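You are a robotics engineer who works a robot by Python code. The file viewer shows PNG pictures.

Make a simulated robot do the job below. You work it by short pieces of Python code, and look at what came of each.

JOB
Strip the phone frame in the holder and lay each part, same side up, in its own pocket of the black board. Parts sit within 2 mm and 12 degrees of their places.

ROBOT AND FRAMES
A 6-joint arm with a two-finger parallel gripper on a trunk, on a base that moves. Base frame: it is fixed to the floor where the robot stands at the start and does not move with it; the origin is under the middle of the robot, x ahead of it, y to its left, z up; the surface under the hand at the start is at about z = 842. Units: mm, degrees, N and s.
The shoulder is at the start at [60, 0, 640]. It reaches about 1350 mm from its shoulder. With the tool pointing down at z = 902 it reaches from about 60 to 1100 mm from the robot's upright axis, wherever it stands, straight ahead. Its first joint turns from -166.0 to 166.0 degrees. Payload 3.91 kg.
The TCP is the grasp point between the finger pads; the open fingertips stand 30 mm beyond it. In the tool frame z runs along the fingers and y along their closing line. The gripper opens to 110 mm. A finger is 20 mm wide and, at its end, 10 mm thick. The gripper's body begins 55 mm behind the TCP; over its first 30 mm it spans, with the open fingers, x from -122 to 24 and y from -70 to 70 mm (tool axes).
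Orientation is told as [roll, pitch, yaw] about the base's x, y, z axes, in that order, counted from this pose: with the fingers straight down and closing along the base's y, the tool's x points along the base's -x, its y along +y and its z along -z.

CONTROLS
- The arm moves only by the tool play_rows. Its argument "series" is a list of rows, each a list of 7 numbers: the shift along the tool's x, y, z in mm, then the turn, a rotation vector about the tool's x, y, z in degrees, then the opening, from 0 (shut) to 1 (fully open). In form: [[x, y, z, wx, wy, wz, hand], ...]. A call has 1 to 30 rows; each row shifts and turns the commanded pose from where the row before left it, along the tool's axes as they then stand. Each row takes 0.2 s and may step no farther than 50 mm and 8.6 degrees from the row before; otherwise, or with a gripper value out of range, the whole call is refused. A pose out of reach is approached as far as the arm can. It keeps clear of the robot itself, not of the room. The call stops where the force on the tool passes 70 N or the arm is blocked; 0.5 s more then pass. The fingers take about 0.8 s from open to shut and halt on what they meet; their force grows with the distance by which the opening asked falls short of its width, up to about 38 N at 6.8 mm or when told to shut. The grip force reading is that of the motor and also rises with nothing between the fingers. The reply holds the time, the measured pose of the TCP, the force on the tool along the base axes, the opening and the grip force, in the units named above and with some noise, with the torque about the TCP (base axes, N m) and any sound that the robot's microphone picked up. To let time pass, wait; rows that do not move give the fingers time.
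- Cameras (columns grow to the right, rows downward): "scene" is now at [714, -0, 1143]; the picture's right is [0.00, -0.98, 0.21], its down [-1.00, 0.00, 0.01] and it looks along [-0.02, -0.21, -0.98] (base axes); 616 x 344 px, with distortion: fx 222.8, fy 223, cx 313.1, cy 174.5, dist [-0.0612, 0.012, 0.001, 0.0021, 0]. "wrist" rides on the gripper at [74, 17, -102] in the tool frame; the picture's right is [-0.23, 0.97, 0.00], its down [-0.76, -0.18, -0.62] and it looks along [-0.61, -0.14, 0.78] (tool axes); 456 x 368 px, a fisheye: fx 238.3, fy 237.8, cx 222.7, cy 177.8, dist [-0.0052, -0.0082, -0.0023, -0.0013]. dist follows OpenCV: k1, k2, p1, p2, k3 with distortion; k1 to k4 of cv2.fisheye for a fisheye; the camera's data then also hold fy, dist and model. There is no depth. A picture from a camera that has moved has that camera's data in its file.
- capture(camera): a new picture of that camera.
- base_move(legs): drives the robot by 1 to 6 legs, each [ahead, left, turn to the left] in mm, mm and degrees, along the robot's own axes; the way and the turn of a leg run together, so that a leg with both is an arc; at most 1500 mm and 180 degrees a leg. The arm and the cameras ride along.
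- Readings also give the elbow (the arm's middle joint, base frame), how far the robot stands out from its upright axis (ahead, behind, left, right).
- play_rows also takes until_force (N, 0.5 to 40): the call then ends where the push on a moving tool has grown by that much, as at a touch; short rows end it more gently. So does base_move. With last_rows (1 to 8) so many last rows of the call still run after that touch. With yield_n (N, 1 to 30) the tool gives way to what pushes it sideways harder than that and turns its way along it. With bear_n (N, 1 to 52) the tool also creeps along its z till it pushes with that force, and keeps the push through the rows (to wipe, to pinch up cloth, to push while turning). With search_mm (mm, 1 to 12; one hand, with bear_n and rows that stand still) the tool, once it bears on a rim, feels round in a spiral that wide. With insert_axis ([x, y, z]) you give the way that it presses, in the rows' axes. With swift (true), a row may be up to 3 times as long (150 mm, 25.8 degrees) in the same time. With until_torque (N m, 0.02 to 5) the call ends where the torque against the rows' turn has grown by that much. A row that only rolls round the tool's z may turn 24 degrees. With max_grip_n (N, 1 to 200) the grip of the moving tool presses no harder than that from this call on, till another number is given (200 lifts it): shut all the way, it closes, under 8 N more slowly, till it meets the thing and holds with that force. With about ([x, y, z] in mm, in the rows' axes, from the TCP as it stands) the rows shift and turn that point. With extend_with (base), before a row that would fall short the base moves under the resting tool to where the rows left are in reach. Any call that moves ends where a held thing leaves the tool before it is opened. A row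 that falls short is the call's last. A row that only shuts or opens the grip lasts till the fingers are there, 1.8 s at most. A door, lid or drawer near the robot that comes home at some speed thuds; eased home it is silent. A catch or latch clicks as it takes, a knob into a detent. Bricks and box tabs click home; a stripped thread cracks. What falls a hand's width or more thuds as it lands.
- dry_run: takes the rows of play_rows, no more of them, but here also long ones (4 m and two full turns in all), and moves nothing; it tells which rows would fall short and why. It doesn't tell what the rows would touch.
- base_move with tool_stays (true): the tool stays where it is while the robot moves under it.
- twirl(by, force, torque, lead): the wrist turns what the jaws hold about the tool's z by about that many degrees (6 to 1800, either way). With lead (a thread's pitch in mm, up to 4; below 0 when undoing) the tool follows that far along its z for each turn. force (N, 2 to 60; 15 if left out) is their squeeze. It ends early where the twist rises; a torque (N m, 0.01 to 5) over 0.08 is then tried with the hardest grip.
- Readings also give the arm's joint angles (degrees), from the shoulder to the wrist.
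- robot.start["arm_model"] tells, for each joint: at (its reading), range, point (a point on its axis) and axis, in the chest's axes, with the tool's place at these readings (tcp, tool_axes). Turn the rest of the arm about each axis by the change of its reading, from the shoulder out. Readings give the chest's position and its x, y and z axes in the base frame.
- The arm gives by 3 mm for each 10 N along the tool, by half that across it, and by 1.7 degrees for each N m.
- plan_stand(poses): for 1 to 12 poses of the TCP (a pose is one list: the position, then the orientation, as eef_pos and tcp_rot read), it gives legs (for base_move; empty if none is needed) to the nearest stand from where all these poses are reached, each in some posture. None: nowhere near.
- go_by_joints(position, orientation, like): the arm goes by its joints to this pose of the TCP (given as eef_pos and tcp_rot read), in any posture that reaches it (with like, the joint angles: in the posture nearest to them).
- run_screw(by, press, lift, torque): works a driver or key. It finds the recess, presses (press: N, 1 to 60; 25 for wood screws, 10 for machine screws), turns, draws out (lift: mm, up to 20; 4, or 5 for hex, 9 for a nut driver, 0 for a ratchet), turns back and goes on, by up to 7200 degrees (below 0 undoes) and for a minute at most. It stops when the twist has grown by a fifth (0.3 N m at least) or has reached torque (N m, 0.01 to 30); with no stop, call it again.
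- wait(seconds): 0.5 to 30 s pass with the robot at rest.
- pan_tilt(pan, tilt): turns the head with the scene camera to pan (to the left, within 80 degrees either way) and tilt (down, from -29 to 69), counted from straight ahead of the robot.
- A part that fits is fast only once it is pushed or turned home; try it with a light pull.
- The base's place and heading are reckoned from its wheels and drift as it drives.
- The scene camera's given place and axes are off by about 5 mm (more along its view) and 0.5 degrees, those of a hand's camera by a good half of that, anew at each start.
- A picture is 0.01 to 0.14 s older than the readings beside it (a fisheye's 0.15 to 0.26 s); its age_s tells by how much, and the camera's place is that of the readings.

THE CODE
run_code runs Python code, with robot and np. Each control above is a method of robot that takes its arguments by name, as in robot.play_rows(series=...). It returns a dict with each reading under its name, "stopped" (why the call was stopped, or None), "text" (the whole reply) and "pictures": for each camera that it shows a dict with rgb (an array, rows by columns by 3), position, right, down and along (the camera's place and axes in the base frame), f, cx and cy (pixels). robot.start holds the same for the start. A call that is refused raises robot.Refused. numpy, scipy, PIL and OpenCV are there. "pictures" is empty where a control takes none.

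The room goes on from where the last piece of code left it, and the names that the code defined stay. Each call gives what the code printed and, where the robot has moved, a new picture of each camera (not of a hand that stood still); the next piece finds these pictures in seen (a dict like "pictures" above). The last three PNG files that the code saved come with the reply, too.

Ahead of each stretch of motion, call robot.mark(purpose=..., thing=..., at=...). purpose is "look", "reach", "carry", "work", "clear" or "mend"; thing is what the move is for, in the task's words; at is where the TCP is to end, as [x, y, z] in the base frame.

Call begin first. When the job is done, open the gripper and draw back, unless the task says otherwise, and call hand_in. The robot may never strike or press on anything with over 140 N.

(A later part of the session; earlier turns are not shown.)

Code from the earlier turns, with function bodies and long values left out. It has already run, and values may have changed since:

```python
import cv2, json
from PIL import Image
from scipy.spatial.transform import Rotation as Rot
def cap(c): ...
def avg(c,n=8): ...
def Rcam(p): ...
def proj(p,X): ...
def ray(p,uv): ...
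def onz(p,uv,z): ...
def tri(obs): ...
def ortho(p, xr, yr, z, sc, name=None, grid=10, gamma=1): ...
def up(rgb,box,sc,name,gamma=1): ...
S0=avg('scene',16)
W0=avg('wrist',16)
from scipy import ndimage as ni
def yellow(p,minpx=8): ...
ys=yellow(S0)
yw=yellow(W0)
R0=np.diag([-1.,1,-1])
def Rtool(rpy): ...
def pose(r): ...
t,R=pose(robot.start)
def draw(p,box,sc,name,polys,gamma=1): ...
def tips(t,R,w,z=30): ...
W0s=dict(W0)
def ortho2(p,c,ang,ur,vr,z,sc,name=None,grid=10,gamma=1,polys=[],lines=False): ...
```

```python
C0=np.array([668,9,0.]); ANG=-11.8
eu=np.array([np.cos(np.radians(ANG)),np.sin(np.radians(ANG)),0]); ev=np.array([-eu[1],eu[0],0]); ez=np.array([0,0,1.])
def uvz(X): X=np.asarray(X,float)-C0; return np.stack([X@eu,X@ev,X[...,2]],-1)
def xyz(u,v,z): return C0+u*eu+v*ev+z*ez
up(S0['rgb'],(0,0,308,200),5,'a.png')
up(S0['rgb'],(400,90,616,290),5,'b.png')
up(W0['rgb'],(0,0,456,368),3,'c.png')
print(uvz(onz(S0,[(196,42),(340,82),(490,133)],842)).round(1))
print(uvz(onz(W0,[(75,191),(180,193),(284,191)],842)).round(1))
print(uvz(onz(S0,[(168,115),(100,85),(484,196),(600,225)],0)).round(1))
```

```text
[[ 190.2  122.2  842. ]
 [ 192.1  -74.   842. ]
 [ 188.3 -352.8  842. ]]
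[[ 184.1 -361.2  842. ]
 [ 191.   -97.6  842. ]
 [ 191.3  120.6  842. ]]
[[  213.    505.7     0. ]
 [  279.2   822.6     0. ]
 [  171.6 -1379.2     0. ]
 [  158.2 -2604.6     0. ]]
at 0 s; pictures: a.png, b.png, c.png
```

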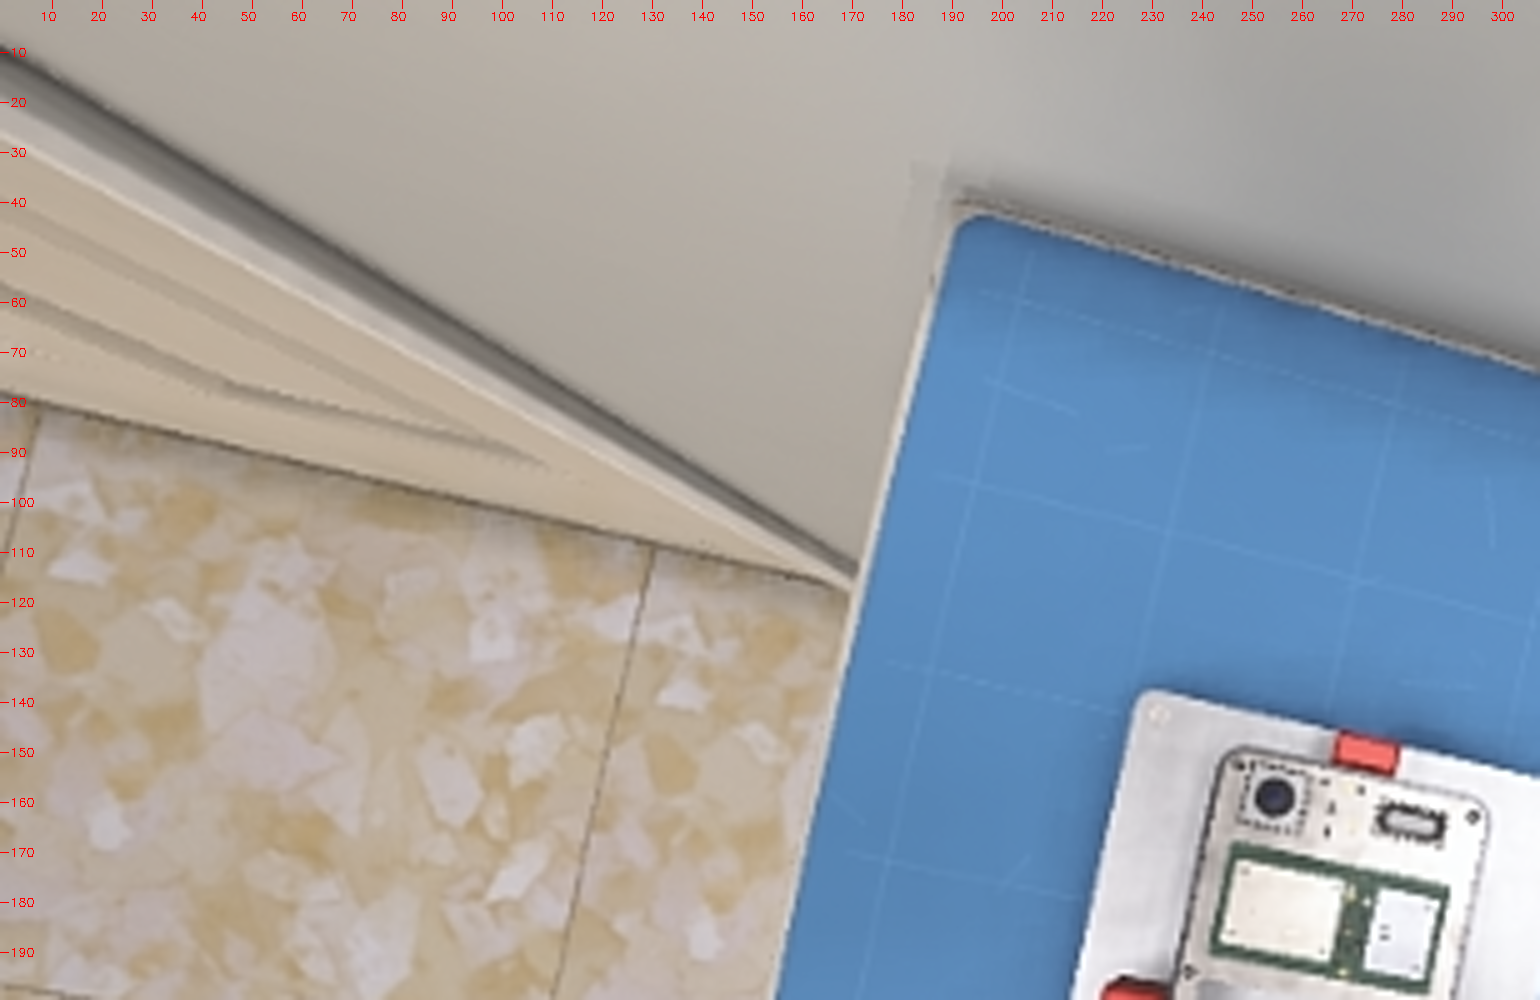

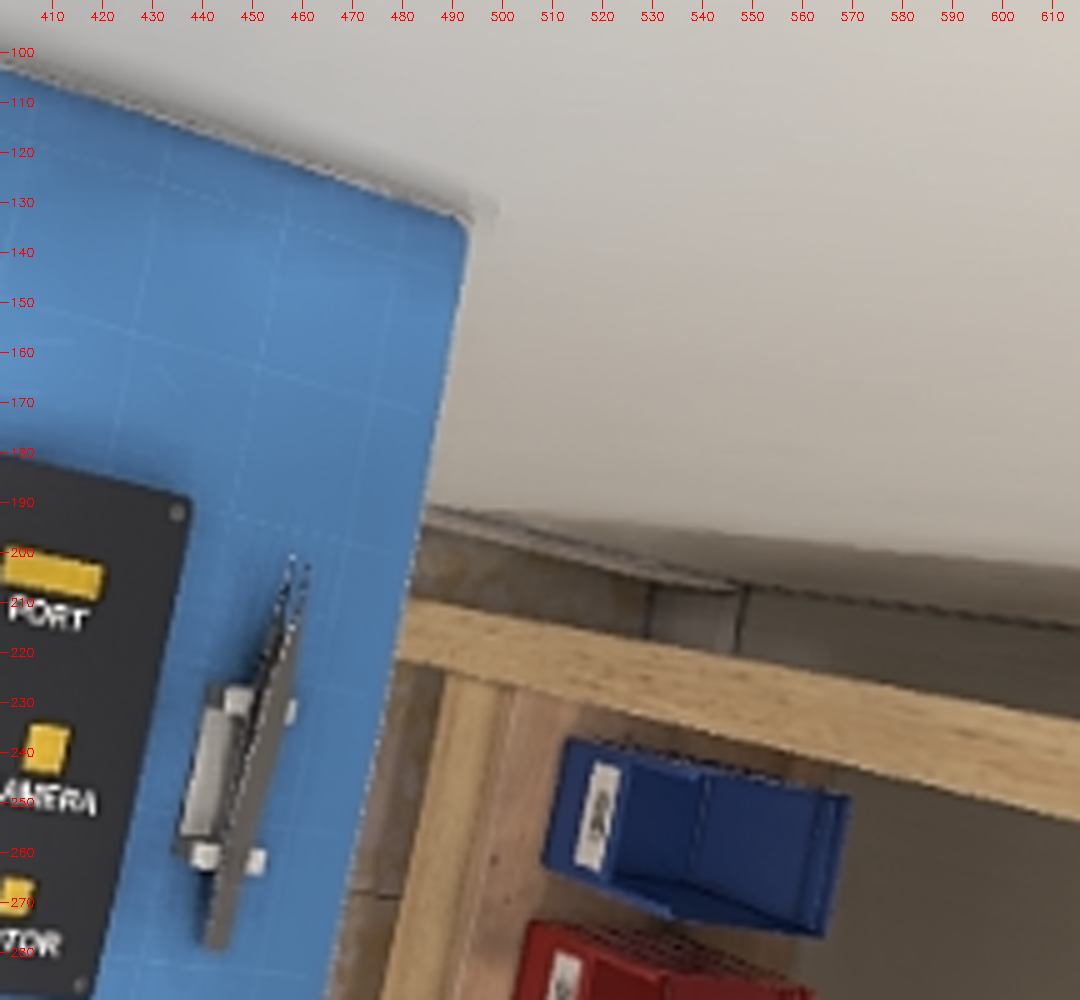

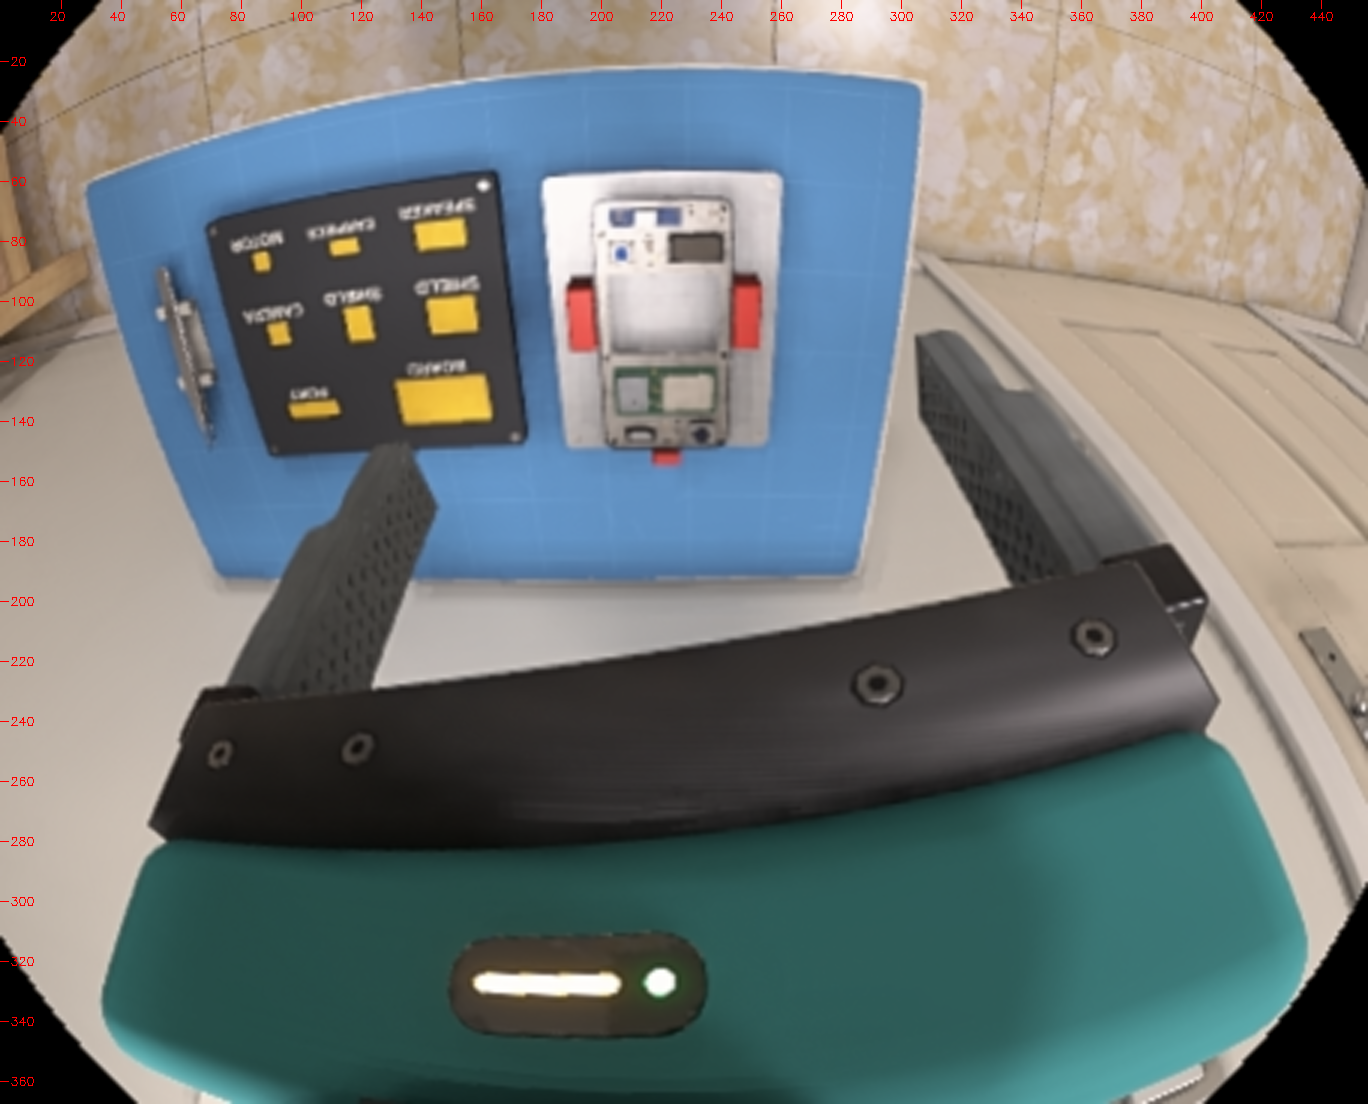

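```python
from scipy.spatial.transform import Slerp
ST={'t':np.array(robot.start['eef_pos'],float),'R':Rtool(robot.start['tcp_rot']),'w':110.}
VIEWS=[dict(W0,t=ST['t'].copy(),R=ST['R'].copy(),w=110.1,name='start')]
def Ryaw(y): return Rtool([0,0,y])
def rows_from(poses):
    t,R=ST['t'],ST['R']; rows=[]
    for t1,R1,w in poses:
        rows.append([float(x) for x in list(R.T@(t1-t))+list(Rot.from_matrix(R.T@R1).as_rotvec(degrees=True))+[np.clip(w/110,0,1)]])
        t,R=t1,R1
    return rows
def brief(r):
    print({k:r.get(k) for k in ['time','eef_pos','tcp_rot','ft_force','moment','width','grip_force','stopped']}, 'uvz',uvz(r['eef_pos']).round(2))
    ex=[l for l in r['text'].split('\n') if not any(l.startswith(k) for k in ['time','eef_pos','tcp_rot','ft_force','moment','width','grip_force','joint angles','elbow','robot x','stands','chest','head pan'])]
    if ex: print(ex)
def play(poses,**kw):
    global LAST
    r=robot.play_rows(series=rows_from(poses),**kw); LAST=r
    ST['t'],ST['R'],ST['w']=poses[-1][0].copy(),poses[-1][1].copy(),poses[-1][2]
    brief(r); return r
def ease(s): return s*s*(3-2*s)
def line(t1,R1=None,w=None,step=30,rstep=6,nmin=2,hold=0):
    t0,Ra,w0=ST['t'],ST['R'],ST['w']; R1=Ra if R1 is None else R1; w=w0 if w is None else w
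    t1=np.array(t1,float); rv=Rot.from_matrix(Ra.T@R1).as_rotvec()
    n=max(nmin,int(np.ceil(np.linalg.norm(t1-t0)/step)),int(np.ceil(np.degrees(np.linalg.norm(rv))/rstep)))
    P=[]
    for i in range(1,n+1):
        s=ease(i/n); P.append((t0+(t1-t0)*s,Ra@Rot.from_rotvec(rv*s).as_matrix(),w0+(w-w0)*s))
    return P+[P[-1]]*hold
def view(name,n=6):
    p=avg('wrist',n); p.pop('all'); p['t'],p['R']=pose(LAST); p['w']=LAST['width']; p['name']=name
    VIEWS.append(p); return p
tg=xyz(-45,11,990)
robot.mark(purpose='reach',thing='speaker',at=[float(x) for x in xyz(-45,11,899)])
r=play(line(tg,Ryaw(ANG),50,step=25,rstep=4))
V=view('a1')
print(tg,(V['position']-V['t'])@V['R'],Rcam(V)@V['R'])
up(V['rgb'],(130,40,330,230),6,'a.png')
```

```text
{'time': 2.4, 'eef_pos': [626.2, 30.1, 991.0], 'tcp_rot': [-0.1, 0.1, -11.8], 'ft_force': [-0.4, -0.5, -0.2], 'moment': [-0.02, -0.01, -0.02], 'width': 50.6, 'grip_force': 0.1, 'stopped': None} uvz [-45.23  12.11 991.  ]
["joints allow a turn about the tool's z of: [150.0, -180.0]"]
[626.20042408  28.96986361 990.        ] [  73.54764768   18.00144554 -102.70336644] [[-2.26283008e-01  9.74061541e-01  3.39181676e-04]
 [-7.60842506e-01 -1.76532916e-01 -6.24463618e-01]
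 [-6.08206117e-01 -1.41563570e-01  7.81053823e-01]]
at 2 s; pictures: scene, wrist, a.png
```

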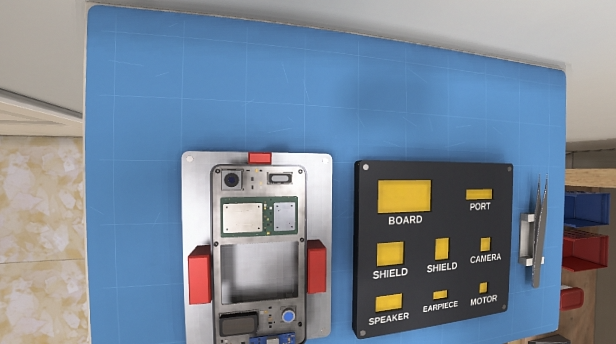

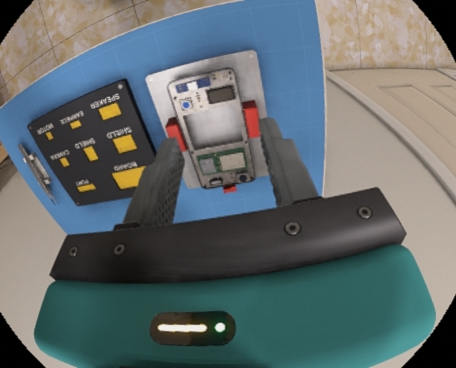

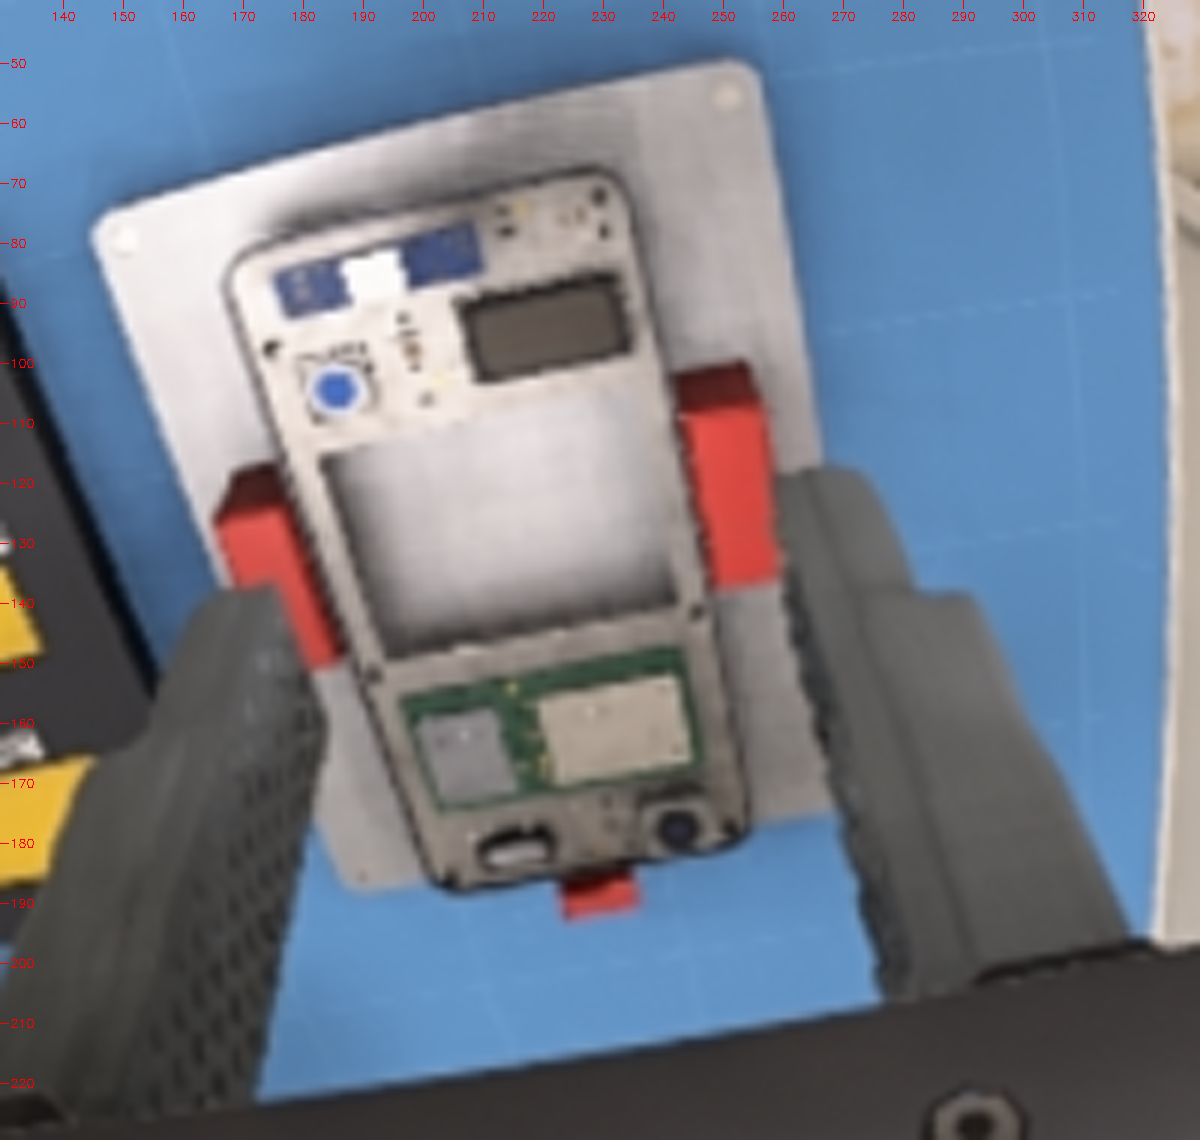

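```python
for c in ['scene','wrist']:
    for src in [seen[c], cap(c)['pictures'][c]]+([LAST['pictures'][c]] if c in LAST['pictures'] else []):
        print(c,{k:v for k,v in src.items() if k in('position','right','down','along','age_s')})
        print('   in tool',((src['position']-V['t'])@V['R']).round(2))
t0,Rr0=pose(robot.start)
print(((S0['position']-t0)@Rr0).round(2))
S1=avg('scene',6); S1.pop('all'); S1['t'],S1['R']=pose(LAST); S1['name']='a1'
SV=[dict(S0,t=t0,R=Rr0,name='start'),S1]
print(Rcam(S0)@Rr0, Rcam(S1)@S1['R'])
up(S1['rgb'],(190,145,335,344),6,'a.png')
up(S1['rgb'],(345,150,525,344),6,'b.png',0.7)
print(LAST['text'])
```

```text
scene {'position': array([ 728.8,  -10.2, 1028.9]), 'right': array([-0.1989, -0.9575,  0.209 ]), 'down': array([-0.9783,  0.2066,  0.0152]), 'along': array([-0.0577, -0.2014, -0.9778]), 'age_s': 0.052}
   in tool [-108.61  -18.53  -38.06]
scene {'position': array([ 728.8,  -10.2, 1028.9]), 'right': array([-0.1989, -0.9575,  0.209 ]), 'down': array([-0.9783,  0.2066,  0.0152]), 'along': array([-0.0577, -0.2014, -0.9778]), 'age_s': 0.052}
   in tool [-108.61  -18.53  -38.06]
wrist {'position': array([ 558.1,   62.9, 1093.8]), 'right': array([ 0.4207,  0.9071, -0.0024]), 'down': array([ 0.71  , -0.3275,  0.6234]), 'along': array([ 0.5648, -0.264 , -0.7818]), 'age_s': 0.201}
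   in tool [  73.55   18.   -102.7 ]
wrist {'position': array([ 558.1,   62.9, 1093.8]), 'right': array([ 0.4207,  0.9071, -0.0024]), 'down': array([ 0.71  , -0.3275,  0.6234]), 'along': array([ 0.5648, -0.264 , -0.7818]), 'age_s': 0.201}
   in tool [  73.55   18.   -102.7 ]
[-109.73  -18.27  -38.06]
[[ 2.37023712e-04 -9.78719301e-01 -2.05203495e-01]
 [ 9.99908951e-01  3.00055878e-03 -1.31562216e-02]
 [ 1.34919732e-02 -2.05181693e-01  9.78630900e-01]] [[-7.13747684e-04 -9.78283785e-01 -2.07268731e-01]
 [ 9.99907253e-01  2.12079202e-03 -1.34531529e-02]
 [ 1.36005752e-02 -2.07259110e-01  9.78191538e-01]]
time: 2.4
eef_pos: [626.2, 30.1, 991.0]
tcp_rot: [-0.1, 0.1, -11.8]
ft_force: [-0.4, -0.5, -0.2]
moment: [-0.02, -0.01, -0.02]
width: 50.6
grip_force: 0.1
joint angles: [-3.2, -2.9, 0.0, 101.5, -0.1, 81.3, 14.9]
elbow: [78.8, 1.1, 1238.3]
joints allow a turn about the tool's z of: [150.0, -180.0]
robot x, y, heading: [1.0, -0.8, 0.0]
stands out: [754.0, 305.0, 305.0, 305.0]
chest position: [61.1, -0.5, 639.5]
chest axes: [[1.0, 0.0, -0.0027], [0.0, 1.0, -0.0001], [0.0027, 0.0001, 1.0]]
head pan, tilt: [-11.9, 0.8]
at 2 s; pictures: a.png, b.png
```

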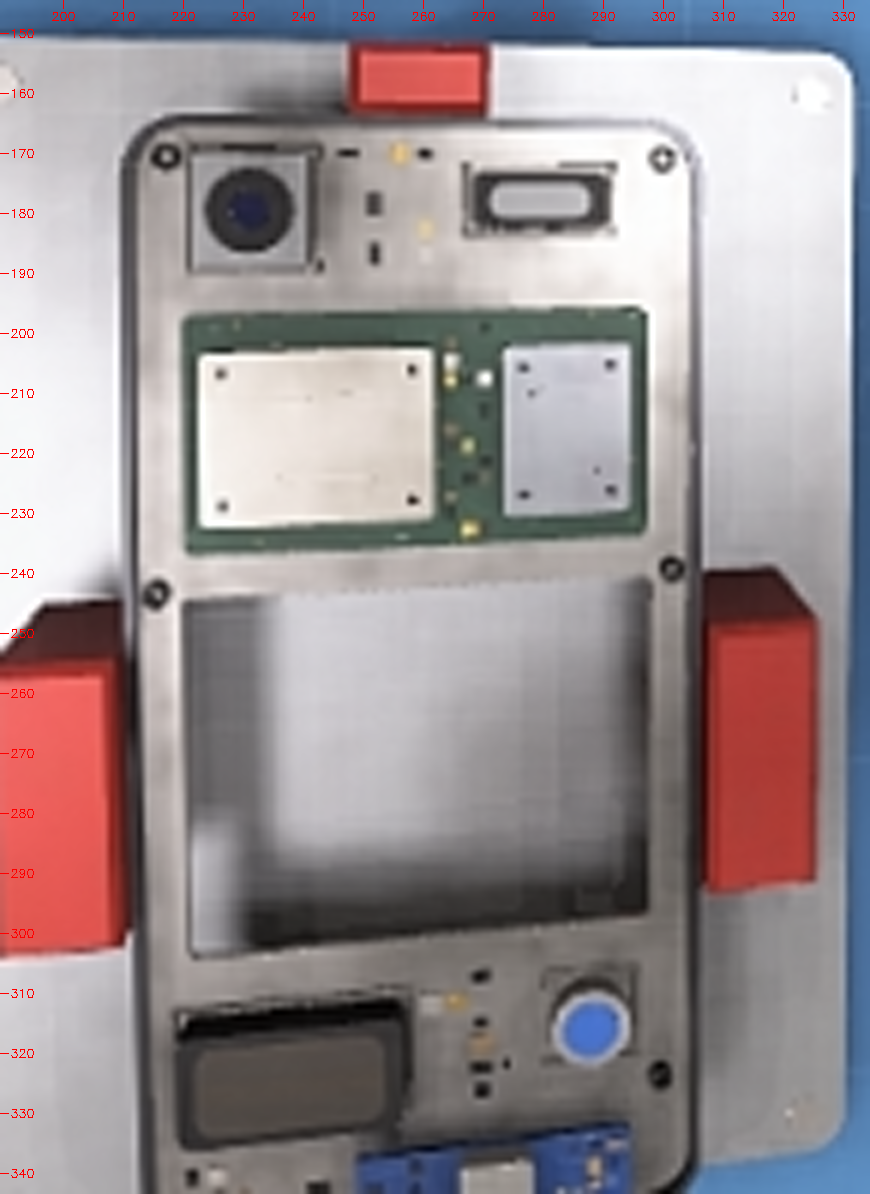

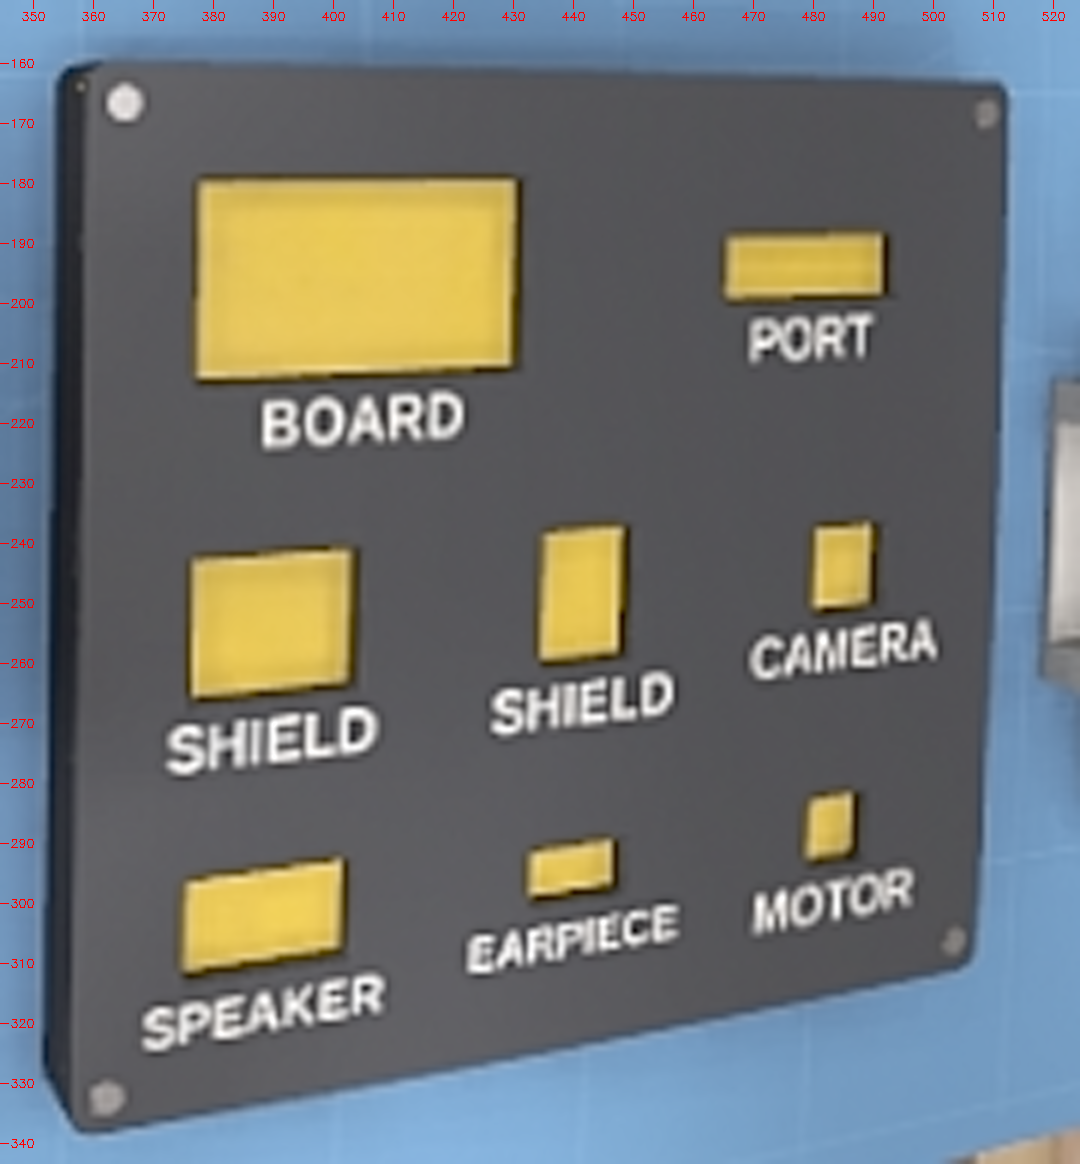

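```python
def sview(name,n=6):
    p=avg('scene',n); p.pop('all'); p['t'],p['R']=pose(LAST); p['w']=LAST['width']; p['name']=name
    SV.append(p); return p
def both(name): return view(name),sview(name)
tg=xyz(-45,9,925)
r=play(line(tg,Ryaw(ANG),36,step=20))
V,S=both('a2')
print('cmd',tg,'wrist',((V['position']-V['t'])@V['R']).round(2),'scene',((S['position']-S['t'])@S['R']).round(2))
print(V['position'],S['position'],np.linalg.norm(V['position']-S['position']))
up(V['rgb'],(140,60,300,200),8,'a.png')
up(S['rgb'],(170,120,360,320),6,'b.png')
```

```text
{'time': 4.0, 'eef_pos': [626.1, 28.8, 926.1], 'tcp_rot': [0.4, -0.3, -11.7], 'ft_force': [-0.6, -0.2, -0.1], 'moment': [0.0, -0.01, 0.0], 'width': 35.8, 'grip_force': 0.1, 'stopped': None} uvz [-45.06  10.81 926.1 ]
["joints allow a turn about the tool's z of: [150.0, -180.0]"]
cmd [625.79143197  27.01212883 925.        ] wrist [  73.27   17.8  -101.96] scene [-108.38  -19.61  -37.87]
[ 557.3   60.5 1027.8] [728.  -12.6 964.4] 196.2183987295788
at 4 s; pictures: scene, wrist, a.png, b.png
```

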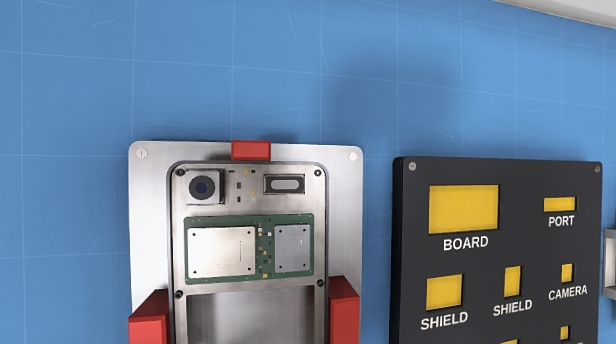

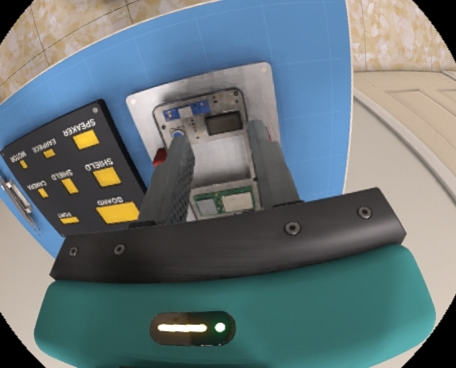

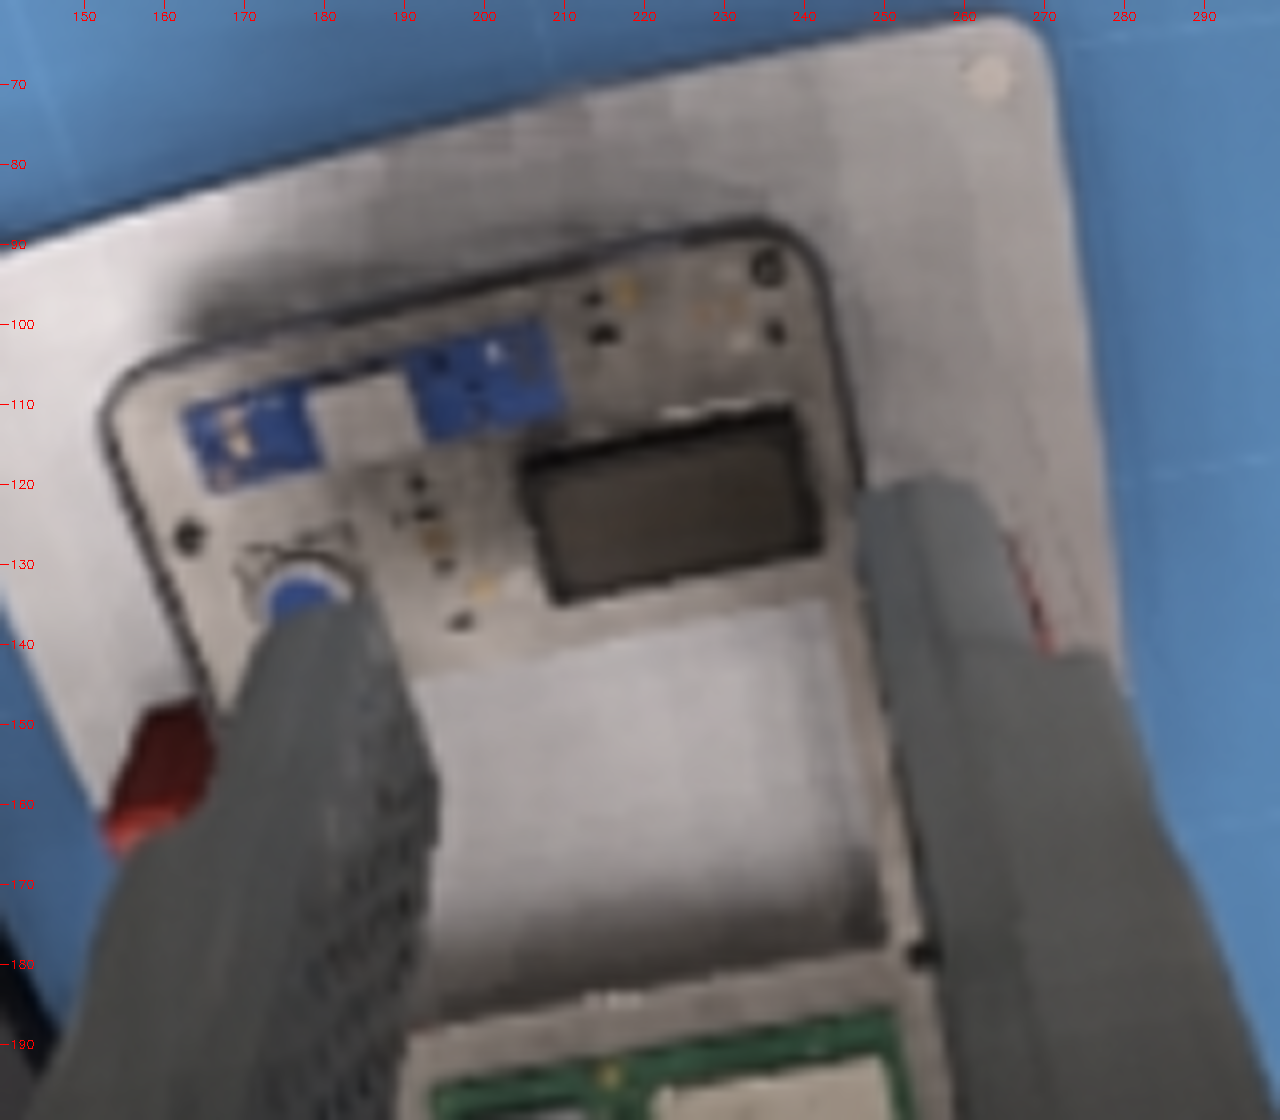

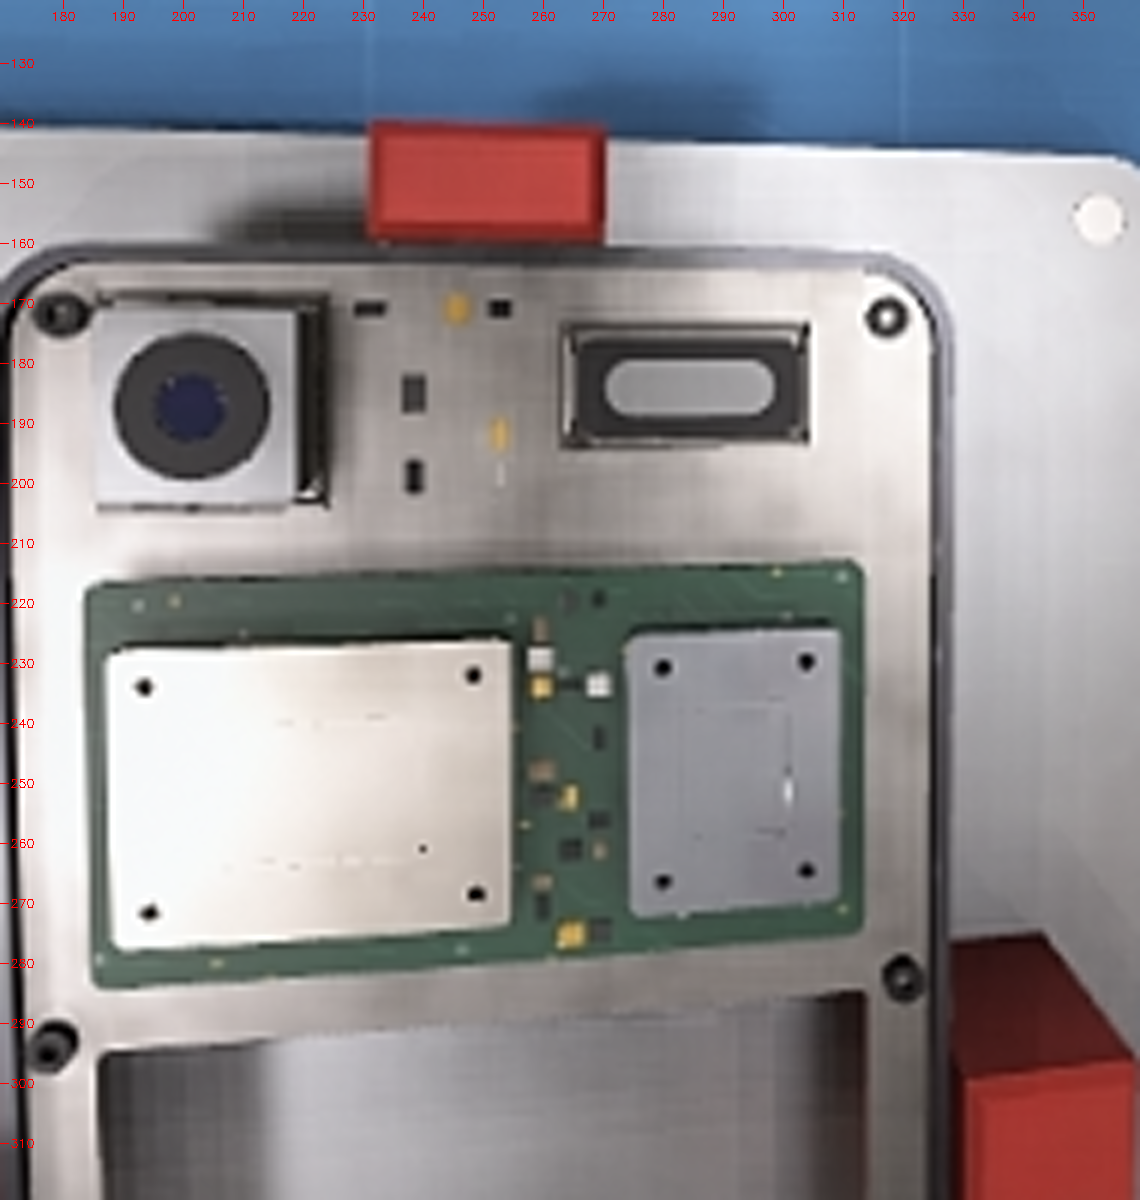

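```python
from scipy.optimize import least_squares
# features seeded in one picture: name, view, pixel, z guess, half patch
Sa2=SV[2]; Sa1=SV[1]; Wa2=VIEWS[2]
seeds=[]
def seed(n,p,px,z,h): seeds.append((n,p,np.array(px,float),z,h))
for n,px in [('s1a',(193.4,233.9)),('s1b',(248.4,231.9)),('s1c',(194.2,271.6)),('s1d',(248.9,268.4)),('s2a',(280,230.6)),('s2b',(303.9,229.8)),('s2c',(280,266.4)),('s2d',(303.9,264.6))]: seed(n,Sa2,px,870,1.8)
seed('lens',Sa2,(201.3,187.1),872,6); seed('ear',Sa2,(284.3,184),870,6)
seed('smd1',Sa2,(238.4,192),866,4.5); seed('smd2',Sa2,(249,171),866,3); seed('pcb1',Sa2,(264,232),868,3); seed('pcb2',Sa2,(265,275),868,2.2)
seed('scTR',Sa2,(317,172.3),866,2.2); seed('scR',Sa2,(319.8,282.6),866,2.2)
seed('stop',Sa2,(250.5,149.5),866,9)
seed('plTR',Sa2,(352.7,156),847,4); seed('plTL',Sa2,(141.5,153.2),847,4)
for n,px in [('bTL',(365.2,166.5)),('bTR',(508.8,168.2)),('bBL',(362.2,332.5)),('bBR',(503.4,306.3))]: seed(n,Sa1,px,851,4.2)
for n,px in [('tBOARD',(405,219.5)),('tPORT',(479.6,205.6)),('tSH1',(390,272.8)),('tSH2',(441.6,266.8)),('tCAM',(485.2,257.7)),('tSPK',(388.5,318.3)),('tEAR',(440,306)),('tMOT',(483.3,299.5))]: seed(n,Sa1,px,851,(4,14))
seed('motor',Sa1,(287.8,315.7),869,4.2); seed('smd3',Sa1,(269.6,321),866,4); seed('smd4',Sa1,(269.6,307),866,2)
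seed('spk',Wa2,(223.9,123.6),870,(7,13)); seed('smd5',Wa2,(215,99),866,3.5); seed('scBL',Wa2,(235.3,93),866,2.2); seed('scBR',Wa2,(163,126.6),866,2.2)
seed('plBL',Wa2,(263,69),847,4); seed('plBR',Wa2,(133,100),847,4); seed('port1',Wa2,(169,114),867,3.5)
def gray(a): return a.astype(np.float32).mean(-1)
def patch(p,X,h,m=0,sc=5):
    hu,hv=(h,h) if np.isscalar(h) else h
    nu=int(round((hu+m)*sc)); nv=int(round((hv+m)*sc))
    U,Vv=np.meshgrid(np.arange(-nu,nu+1)/sc,np.arange(-nv,nv+1)/sc,indexing='ij')
    P=X+U[...,None]*eu+Vv[...,None]*ev; uv=proj(p,P).astype(np.float32)
    H,Wd=p['rgb'].shape[:2]
    ok=uv[...,0].min()>1 and uv[...,0].max()<Wd-2 and uv[...,1].min()>1 and uv[...,1].max()<H-2
    return cv2.remap(p['rgb'].astype(np.float32),uv[...,0],uv[...,1],cv2.INTER_CUBIC),ok
def res_mm(p,X):
    a=proj(p,np.array([X,X+eu,X+ev])); J=np.array([a[1]-a[0],a[2]-a[0]]); return 1/np.linalg.svd(J)[1][-1]
def match(pr,Xr,p,X,h,m,sc=5):
    T,ok=patch(pr,Xr,h,0,sc); I,ok2=patch(p,X,h,m,sc)
    if not ok2: return None
    r1,r2=res_mm(pr,Xr),res_mm(p,X); k=0.55
    if r2>r1: T=cv2.GaussianBlur(T,(0,0),max(.3,k*sc*np.sqrt(r2**2-r1**2)),borderType=cv2.BORDER_REPLICATE)
    else: I=cv2.GaussianBlur(I,(0,0),max(.3,k*sc*np.sqrt(r1**2-r2**2)),borderType=cv2.BORDER_REPLICATE)
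    C=cv2.matchTemplate(I,T,cv2.TM_CCOEFF_NORMED); i,j=np.unravel_index(C.argmax(),C.shape)
    if i in(0,C.shape[0]-1) or j in (0,C.shape[1]-1): return None
    di=.5*(C[i-1,j]-C[i+1,j])/(C[i-1,j]-2*C[i,j]+C[i+1,j]); dj=.5*(C[i,j-1]-C[i,j+1])/(C[i,j-1]-2*C[i,j]+C[i,j+1])
    d=np.array([i+di-(C.shape[0]-1)/2,j+dj-(C.shape[1]-1)/2])/sc
    return proj(p,X+d[0]*eu+d[1]*ev),C[i,j],d
print(S0['position'],W0['position'])
for n,p,px,z,h in seeds:
    X=onz(p,px,z)[0]; out=[]
    for q in SV+VIEWS:
        off=np.zeros(3)
        if q['model']!=p['model']: off=np.array([0,-5.,0])*(1 if q['model']=='fisheye' else -1)
        m=match(p,X,q,X+off,h,4)
        out.append('   --------    ' if m is None else '%.2f(%4.1f,%4.1f)'%(m[1],m[2][0],m[2][1]))
    print('%7s'%n,uvz(X).round(1),' '.join(out))
```

```text
[ 714.    0. 1143.] [ 532.7   36.7 1207.3]
    s1a [ 38.7  20.5 870. ] 0.85( 0.9,-0.4) 0.96( 0.5,-0.2) 1.00(-0.0,-0.0) 0.84(-0.4,-2.8) 0.68(-3.1,-3.0) 0.66( 1.4,-1.4)
    s1b [ 38.6  -1.  870. ]    --------     0.93( 0.4,-0.1) 1.00(-0.0, 0.0)    --------     0.70(-3.3, 1.7) 0.84(-2.1, 3.1)
    s1c [ 23.4  20.6 870. ] 0.83( 1.5,-0.5) 0.97( 0.6,-0.2) 1.00( 0.0,-0.0) 0.75(-2.5, 2.3) 0.78( 2.6,-0.0)    --------    
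    s1d [ 23.2  -1.  870. ] 0.84( 1.4,-0.1) 0.95( 0.5,-0.0) 1.00( 0.0, 0.0) 0.75(-2.4,-0.7) 0.65(-2.4,-2.6) 0.82( 3.5,-3.5)
    s2a [ 38.5 -14.  870. ]    --------     0.94( 0.4,-0.0) 1.00(-0.0,-0.0)    --------        --------     0.51( 3.6, 0.8)
    s2b [ 38.4 -24.2 870. ] 0.78(-0.0, 3.6) 0.95( 0.5,-0.0) 1.00( 0.0,-0.0)    --------     0.65( 0.1,-3.8) 0.83(-3.2, 2.9)
    s2c [ 23.1 -13.9 870. ] 0.68( 2.2,-0.6) 0.95( 0.7,-0.1) 1.00( 0.0, 0.0) 0.76(-2.2, 3.5)    --------     0.67(-0.3,-1.6)
    s2d [ 23.1 -24.2 870. ] 0.87( 1.7, 0.2) 0.94( 0.7,-0.1) 1.00( 0.0, 0.0) 0.78(-0.9,-1.7) 0.71(-1.5,-2.1) 0.71(-0.1, 1.6)
   lens [ 57.4  16.7 872. ] 0.91( 0.6, 0.3) 0.97( 0.4, 0.1) 1.00(-0.0, 0.0) 0.93( 1.3, 0.7) 0.92( 0.3, 1.3)    --------    
    ear [ 58.2 -15.9 870. ] 0.91( 0.8, 0.3) 0.90( 0.3, 0.1) 1.00( 0.0, 0.0)    --------        --------     0.50(-2.1,-1.8)
   smd1 [ 54.8   3.4 866. ] 0.85( 0.9, 0.1) 0.88( 0.4, 0.0) 1.00(-0.0, 0.0) 0.76( 1.4, 1.4) 0.66( 1.0, 1.1) 0.66(-1.2,-2.8)
   smd2 [ 63.7  -1.1 866. ] 0.73( 0.7, 0.1) 0.83( 0.3, 0.1) 1.00(-0.0, 0.0) 0.89( 2.0, 0.9)    --------        --------    
   pcb1 [ 37.7  -7.3 868. ] 0.81( 1.1, 0.1) 0.96( 0.5,-0.0) 1.00( 0.0, 0.0) 0.64( 3.2,-0.5) 0.47( 1.5,-0.2) 0.70( 3.8, 1.7)
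   pcb2 [ 19.   -7.5 868. ] 0.80( 1.2,-0.1) 0.92( 0.5,-0.2) 1.00(-0.0, 0.0) 0.83( 0.4, 0.4) 0.72(-1.6, 1.2) 0.74(-3.9,-1.4)
   scTR [ 63.2 -30.9 866. ] 0.95( 0.9, 0.1) 0.94( 0.4,-0.1) 1.00(-0.0, 0.0) 0.84( 2.4, 0.0) 0.78( 2.7,-0.8) 0.47( 2.3, 0.9)
    scR [ 12.3 -32.2 866. ] 0.85( 1.0, 0.3) 0.94( 0.3,-0.0) 1.00( 0.0, 0.0) 0.87( 2.1, 0.9) 0.95( 0.8, 0.2) 0.68( 1.7, 3.3)
   stop [ 72.9  -1.7 866. ] 0.75( 1.6,-0.0) 0.83( 0.6, 0.0) 1.00( 0.0,-0.0) 0.69( 3.6,-0.9)    --------        --------    
   plTR [ 72.3 -55.6 847. ] 0.79( 3.5,-3.2) 0.69( 2.6,-3.4) 1.00( 0.0,-0.0)    --------     0.59( 0.4, 1.5) 0.89( 0.4, 3.4)
   plTL [ 72.4  51.2 847. ]    --------     0.70( 0.5,-0.2) 1.00( 0.0, 0.0) 0.49(-3.1,-1.3)    --------     0.84(-3.0,-0.4)
    bTL [ 67.5 -90.2 851. ] 0.98( 0.6, 0.2) 1.00(-0.0,-0.0) 0.99(-0.4,-0.2) 0.95( 1.3,-0.6) 0.51( 3.2,-0.0)    --------    
    bTR [  67. -255.  851.] 0.98( 0.5, 0.8) 1.00(-0.0, 0.0) 0.92(-0.5,-0.4) 0.78( 0.2,-0.7) 0.84( 0.4,-3.3) 0.59( 1.9,-1.2)
    bBL [-80.5 -89.2 851. ] 0.97( 0.5,-0.0)    --------        --------     0.97( 0.6,-0.1) 0.97(-1.4,-0.7) 0.97( 0.2, 1.2)
    bBR [ -81.4 -253.6  851. ] 0.96( 0.8, 0.7) 1.00( 0.0, 0.0)    --------     0.97(-0.1,-1.0) 0.98(-1.8,-3.6)    --------    
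 tBOARD [  19.6 -129.8  851. ] 0.88( 0.5, 0.3) 1.00(-0.0,-0.0) 0.96(-0.5,-0.0) 0.74( 0.9,-0.5) 0.80( 0.0,-1.8) 0.84( 1.6, 0.1)
  tPORT [  29.1 -216.   851. ] 0.84( 0.5, 0.5) 1.00( 0.0, 0.0) 0.95(-0.5,-0.3) 0.84( 0.6,-1.4) 0.87( 0.1,-3.2) 0.89( 1.5,-1.3)
   tSH1 [ -28.2 -115.4  851. ] 0.86( 0.6, 0.1) 1.00( 0.0,-0.0) 0.95(-0.4,-0.0) 0.82( 0.5,-0.3) 0.81(-0.7,-1.4) 0.86( 0.8, 0.5)
   tSH2 [ -28.6 -171.2  851. ] 0.84( 0.5, 0.3) 1.00(-0.0, 0.0) 0.95(-0.4,-0.0) 0.82( 0.7,-0.6) 0.90(-0.8,-2.3) 0.91( 0.7,-0.5)
   tCAM [ -25.2 -225.4  851. ] 0.80( 0.5, 0.4) 1.00(-0.0, 0.0) 0.92(-0.5,-0.2) 0.83( 0.1,-1.1) 0.87(-0.9,-3.5) 0.92( 0.5,-1.6)
   tSPK [ -71.2 -115.   851. ] 0.87( 0.4, 0.2) 1.00(-0.0,-0.0)    --------     0.85( 0.3,-0.1) 0.91(-1.5,-1.1) 0.92( 0.1, 0.7)
   tEAR [ -67.9 -171.   851. ] 0.82( 0.7,-0.0) 1.00( 0.0,-0.0)    --------     0.90( 0.1,-0.8) 0.90(-1.5,-2.3) 0.91(-0.0,-0.4)
   tMOT [ -69.5 -225.2  851. ] 0.86( 0.5, 0.3) 1.00( 0.0,-0.0)    --------     0.80(-0.1,-0.9) 0.87(-1.6,-3.4) 0.88(-0.1,-1.6)
  motor [-43.4 -21.3 869. ] 0.77( 0.0, 0.1) 1.00(-0.0, 0.0)    --------     0.32( 0.5, 0.7) 0.54(-1.2, 0.7) 0.43(-0.6, 2.3)
   smd3 [-47.9  -8.  866. ] 0.85( 0.1, 0.2) 1.00(-0.0, 0.0)    --------        --------        --------     0.77(-0.4, 2.8)
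   smd4 [-37.   -8.2 866. ] 0.94( 0.1, 0.1) 1.00(-0.0,-0.0)    --------     0.95( 0.6, 1.0) 0.92(-1.5, 1.1) 0.92(-0.1, 2.7)
    spk [-44.6  12.7 870. ] 0.28( 2.3,-2.9)    --------        --------     0.71( 0.4,-2.2) 0.82(-1.6,-1.6) 1.00(-0.0, 0.0)
   smd5 [-63.4  10.6 866. ] 0.91( 0.6,-3.0)    --------        --------     0.87( 0.2,-1.7) 0.90(-1.5,-1.7) 1.00( 0.0, 0.0)
   scBL [-64.6  25.5 866. ] 0.95( 0.5,-3.3)    --------        --------     0.92( 1.2,-2.2) 0.92(-0.9,-1.7) 1.00( 0.0,-0.0)
   scBR [-51.9 -33.4 866. ] 0.96( 0.0,-2.0) 0.87(-0.4,-2.2)    --------     0.95(-0.2,-1.7) 0.98(-1.6,-1.8) 1.00(-0.0,-0.0)
   plBL [-73.5  50.1 847. ] 0.59(-0.4,-3.5)    --------        --------     0.74( 1.1,-2.9) 0.84(-1.1,-1.7) 1.00( 0.0,-0.0)
   plBR [-74.8 -56.9 847. ]    --------        --------        --------        --------     0.74(-1.8,-1.5) 1.00( 0.0,-0.0)
  port1 [-61. -25. 867.] 0.32(-3.4,-3.0)    --------        --------     0.50( 0.6,-0.7) 0.73(-1.3,-1.4) 1.00( 0.0, 0.0)
at 4 s; pictures: none, as the robot has not moved
```

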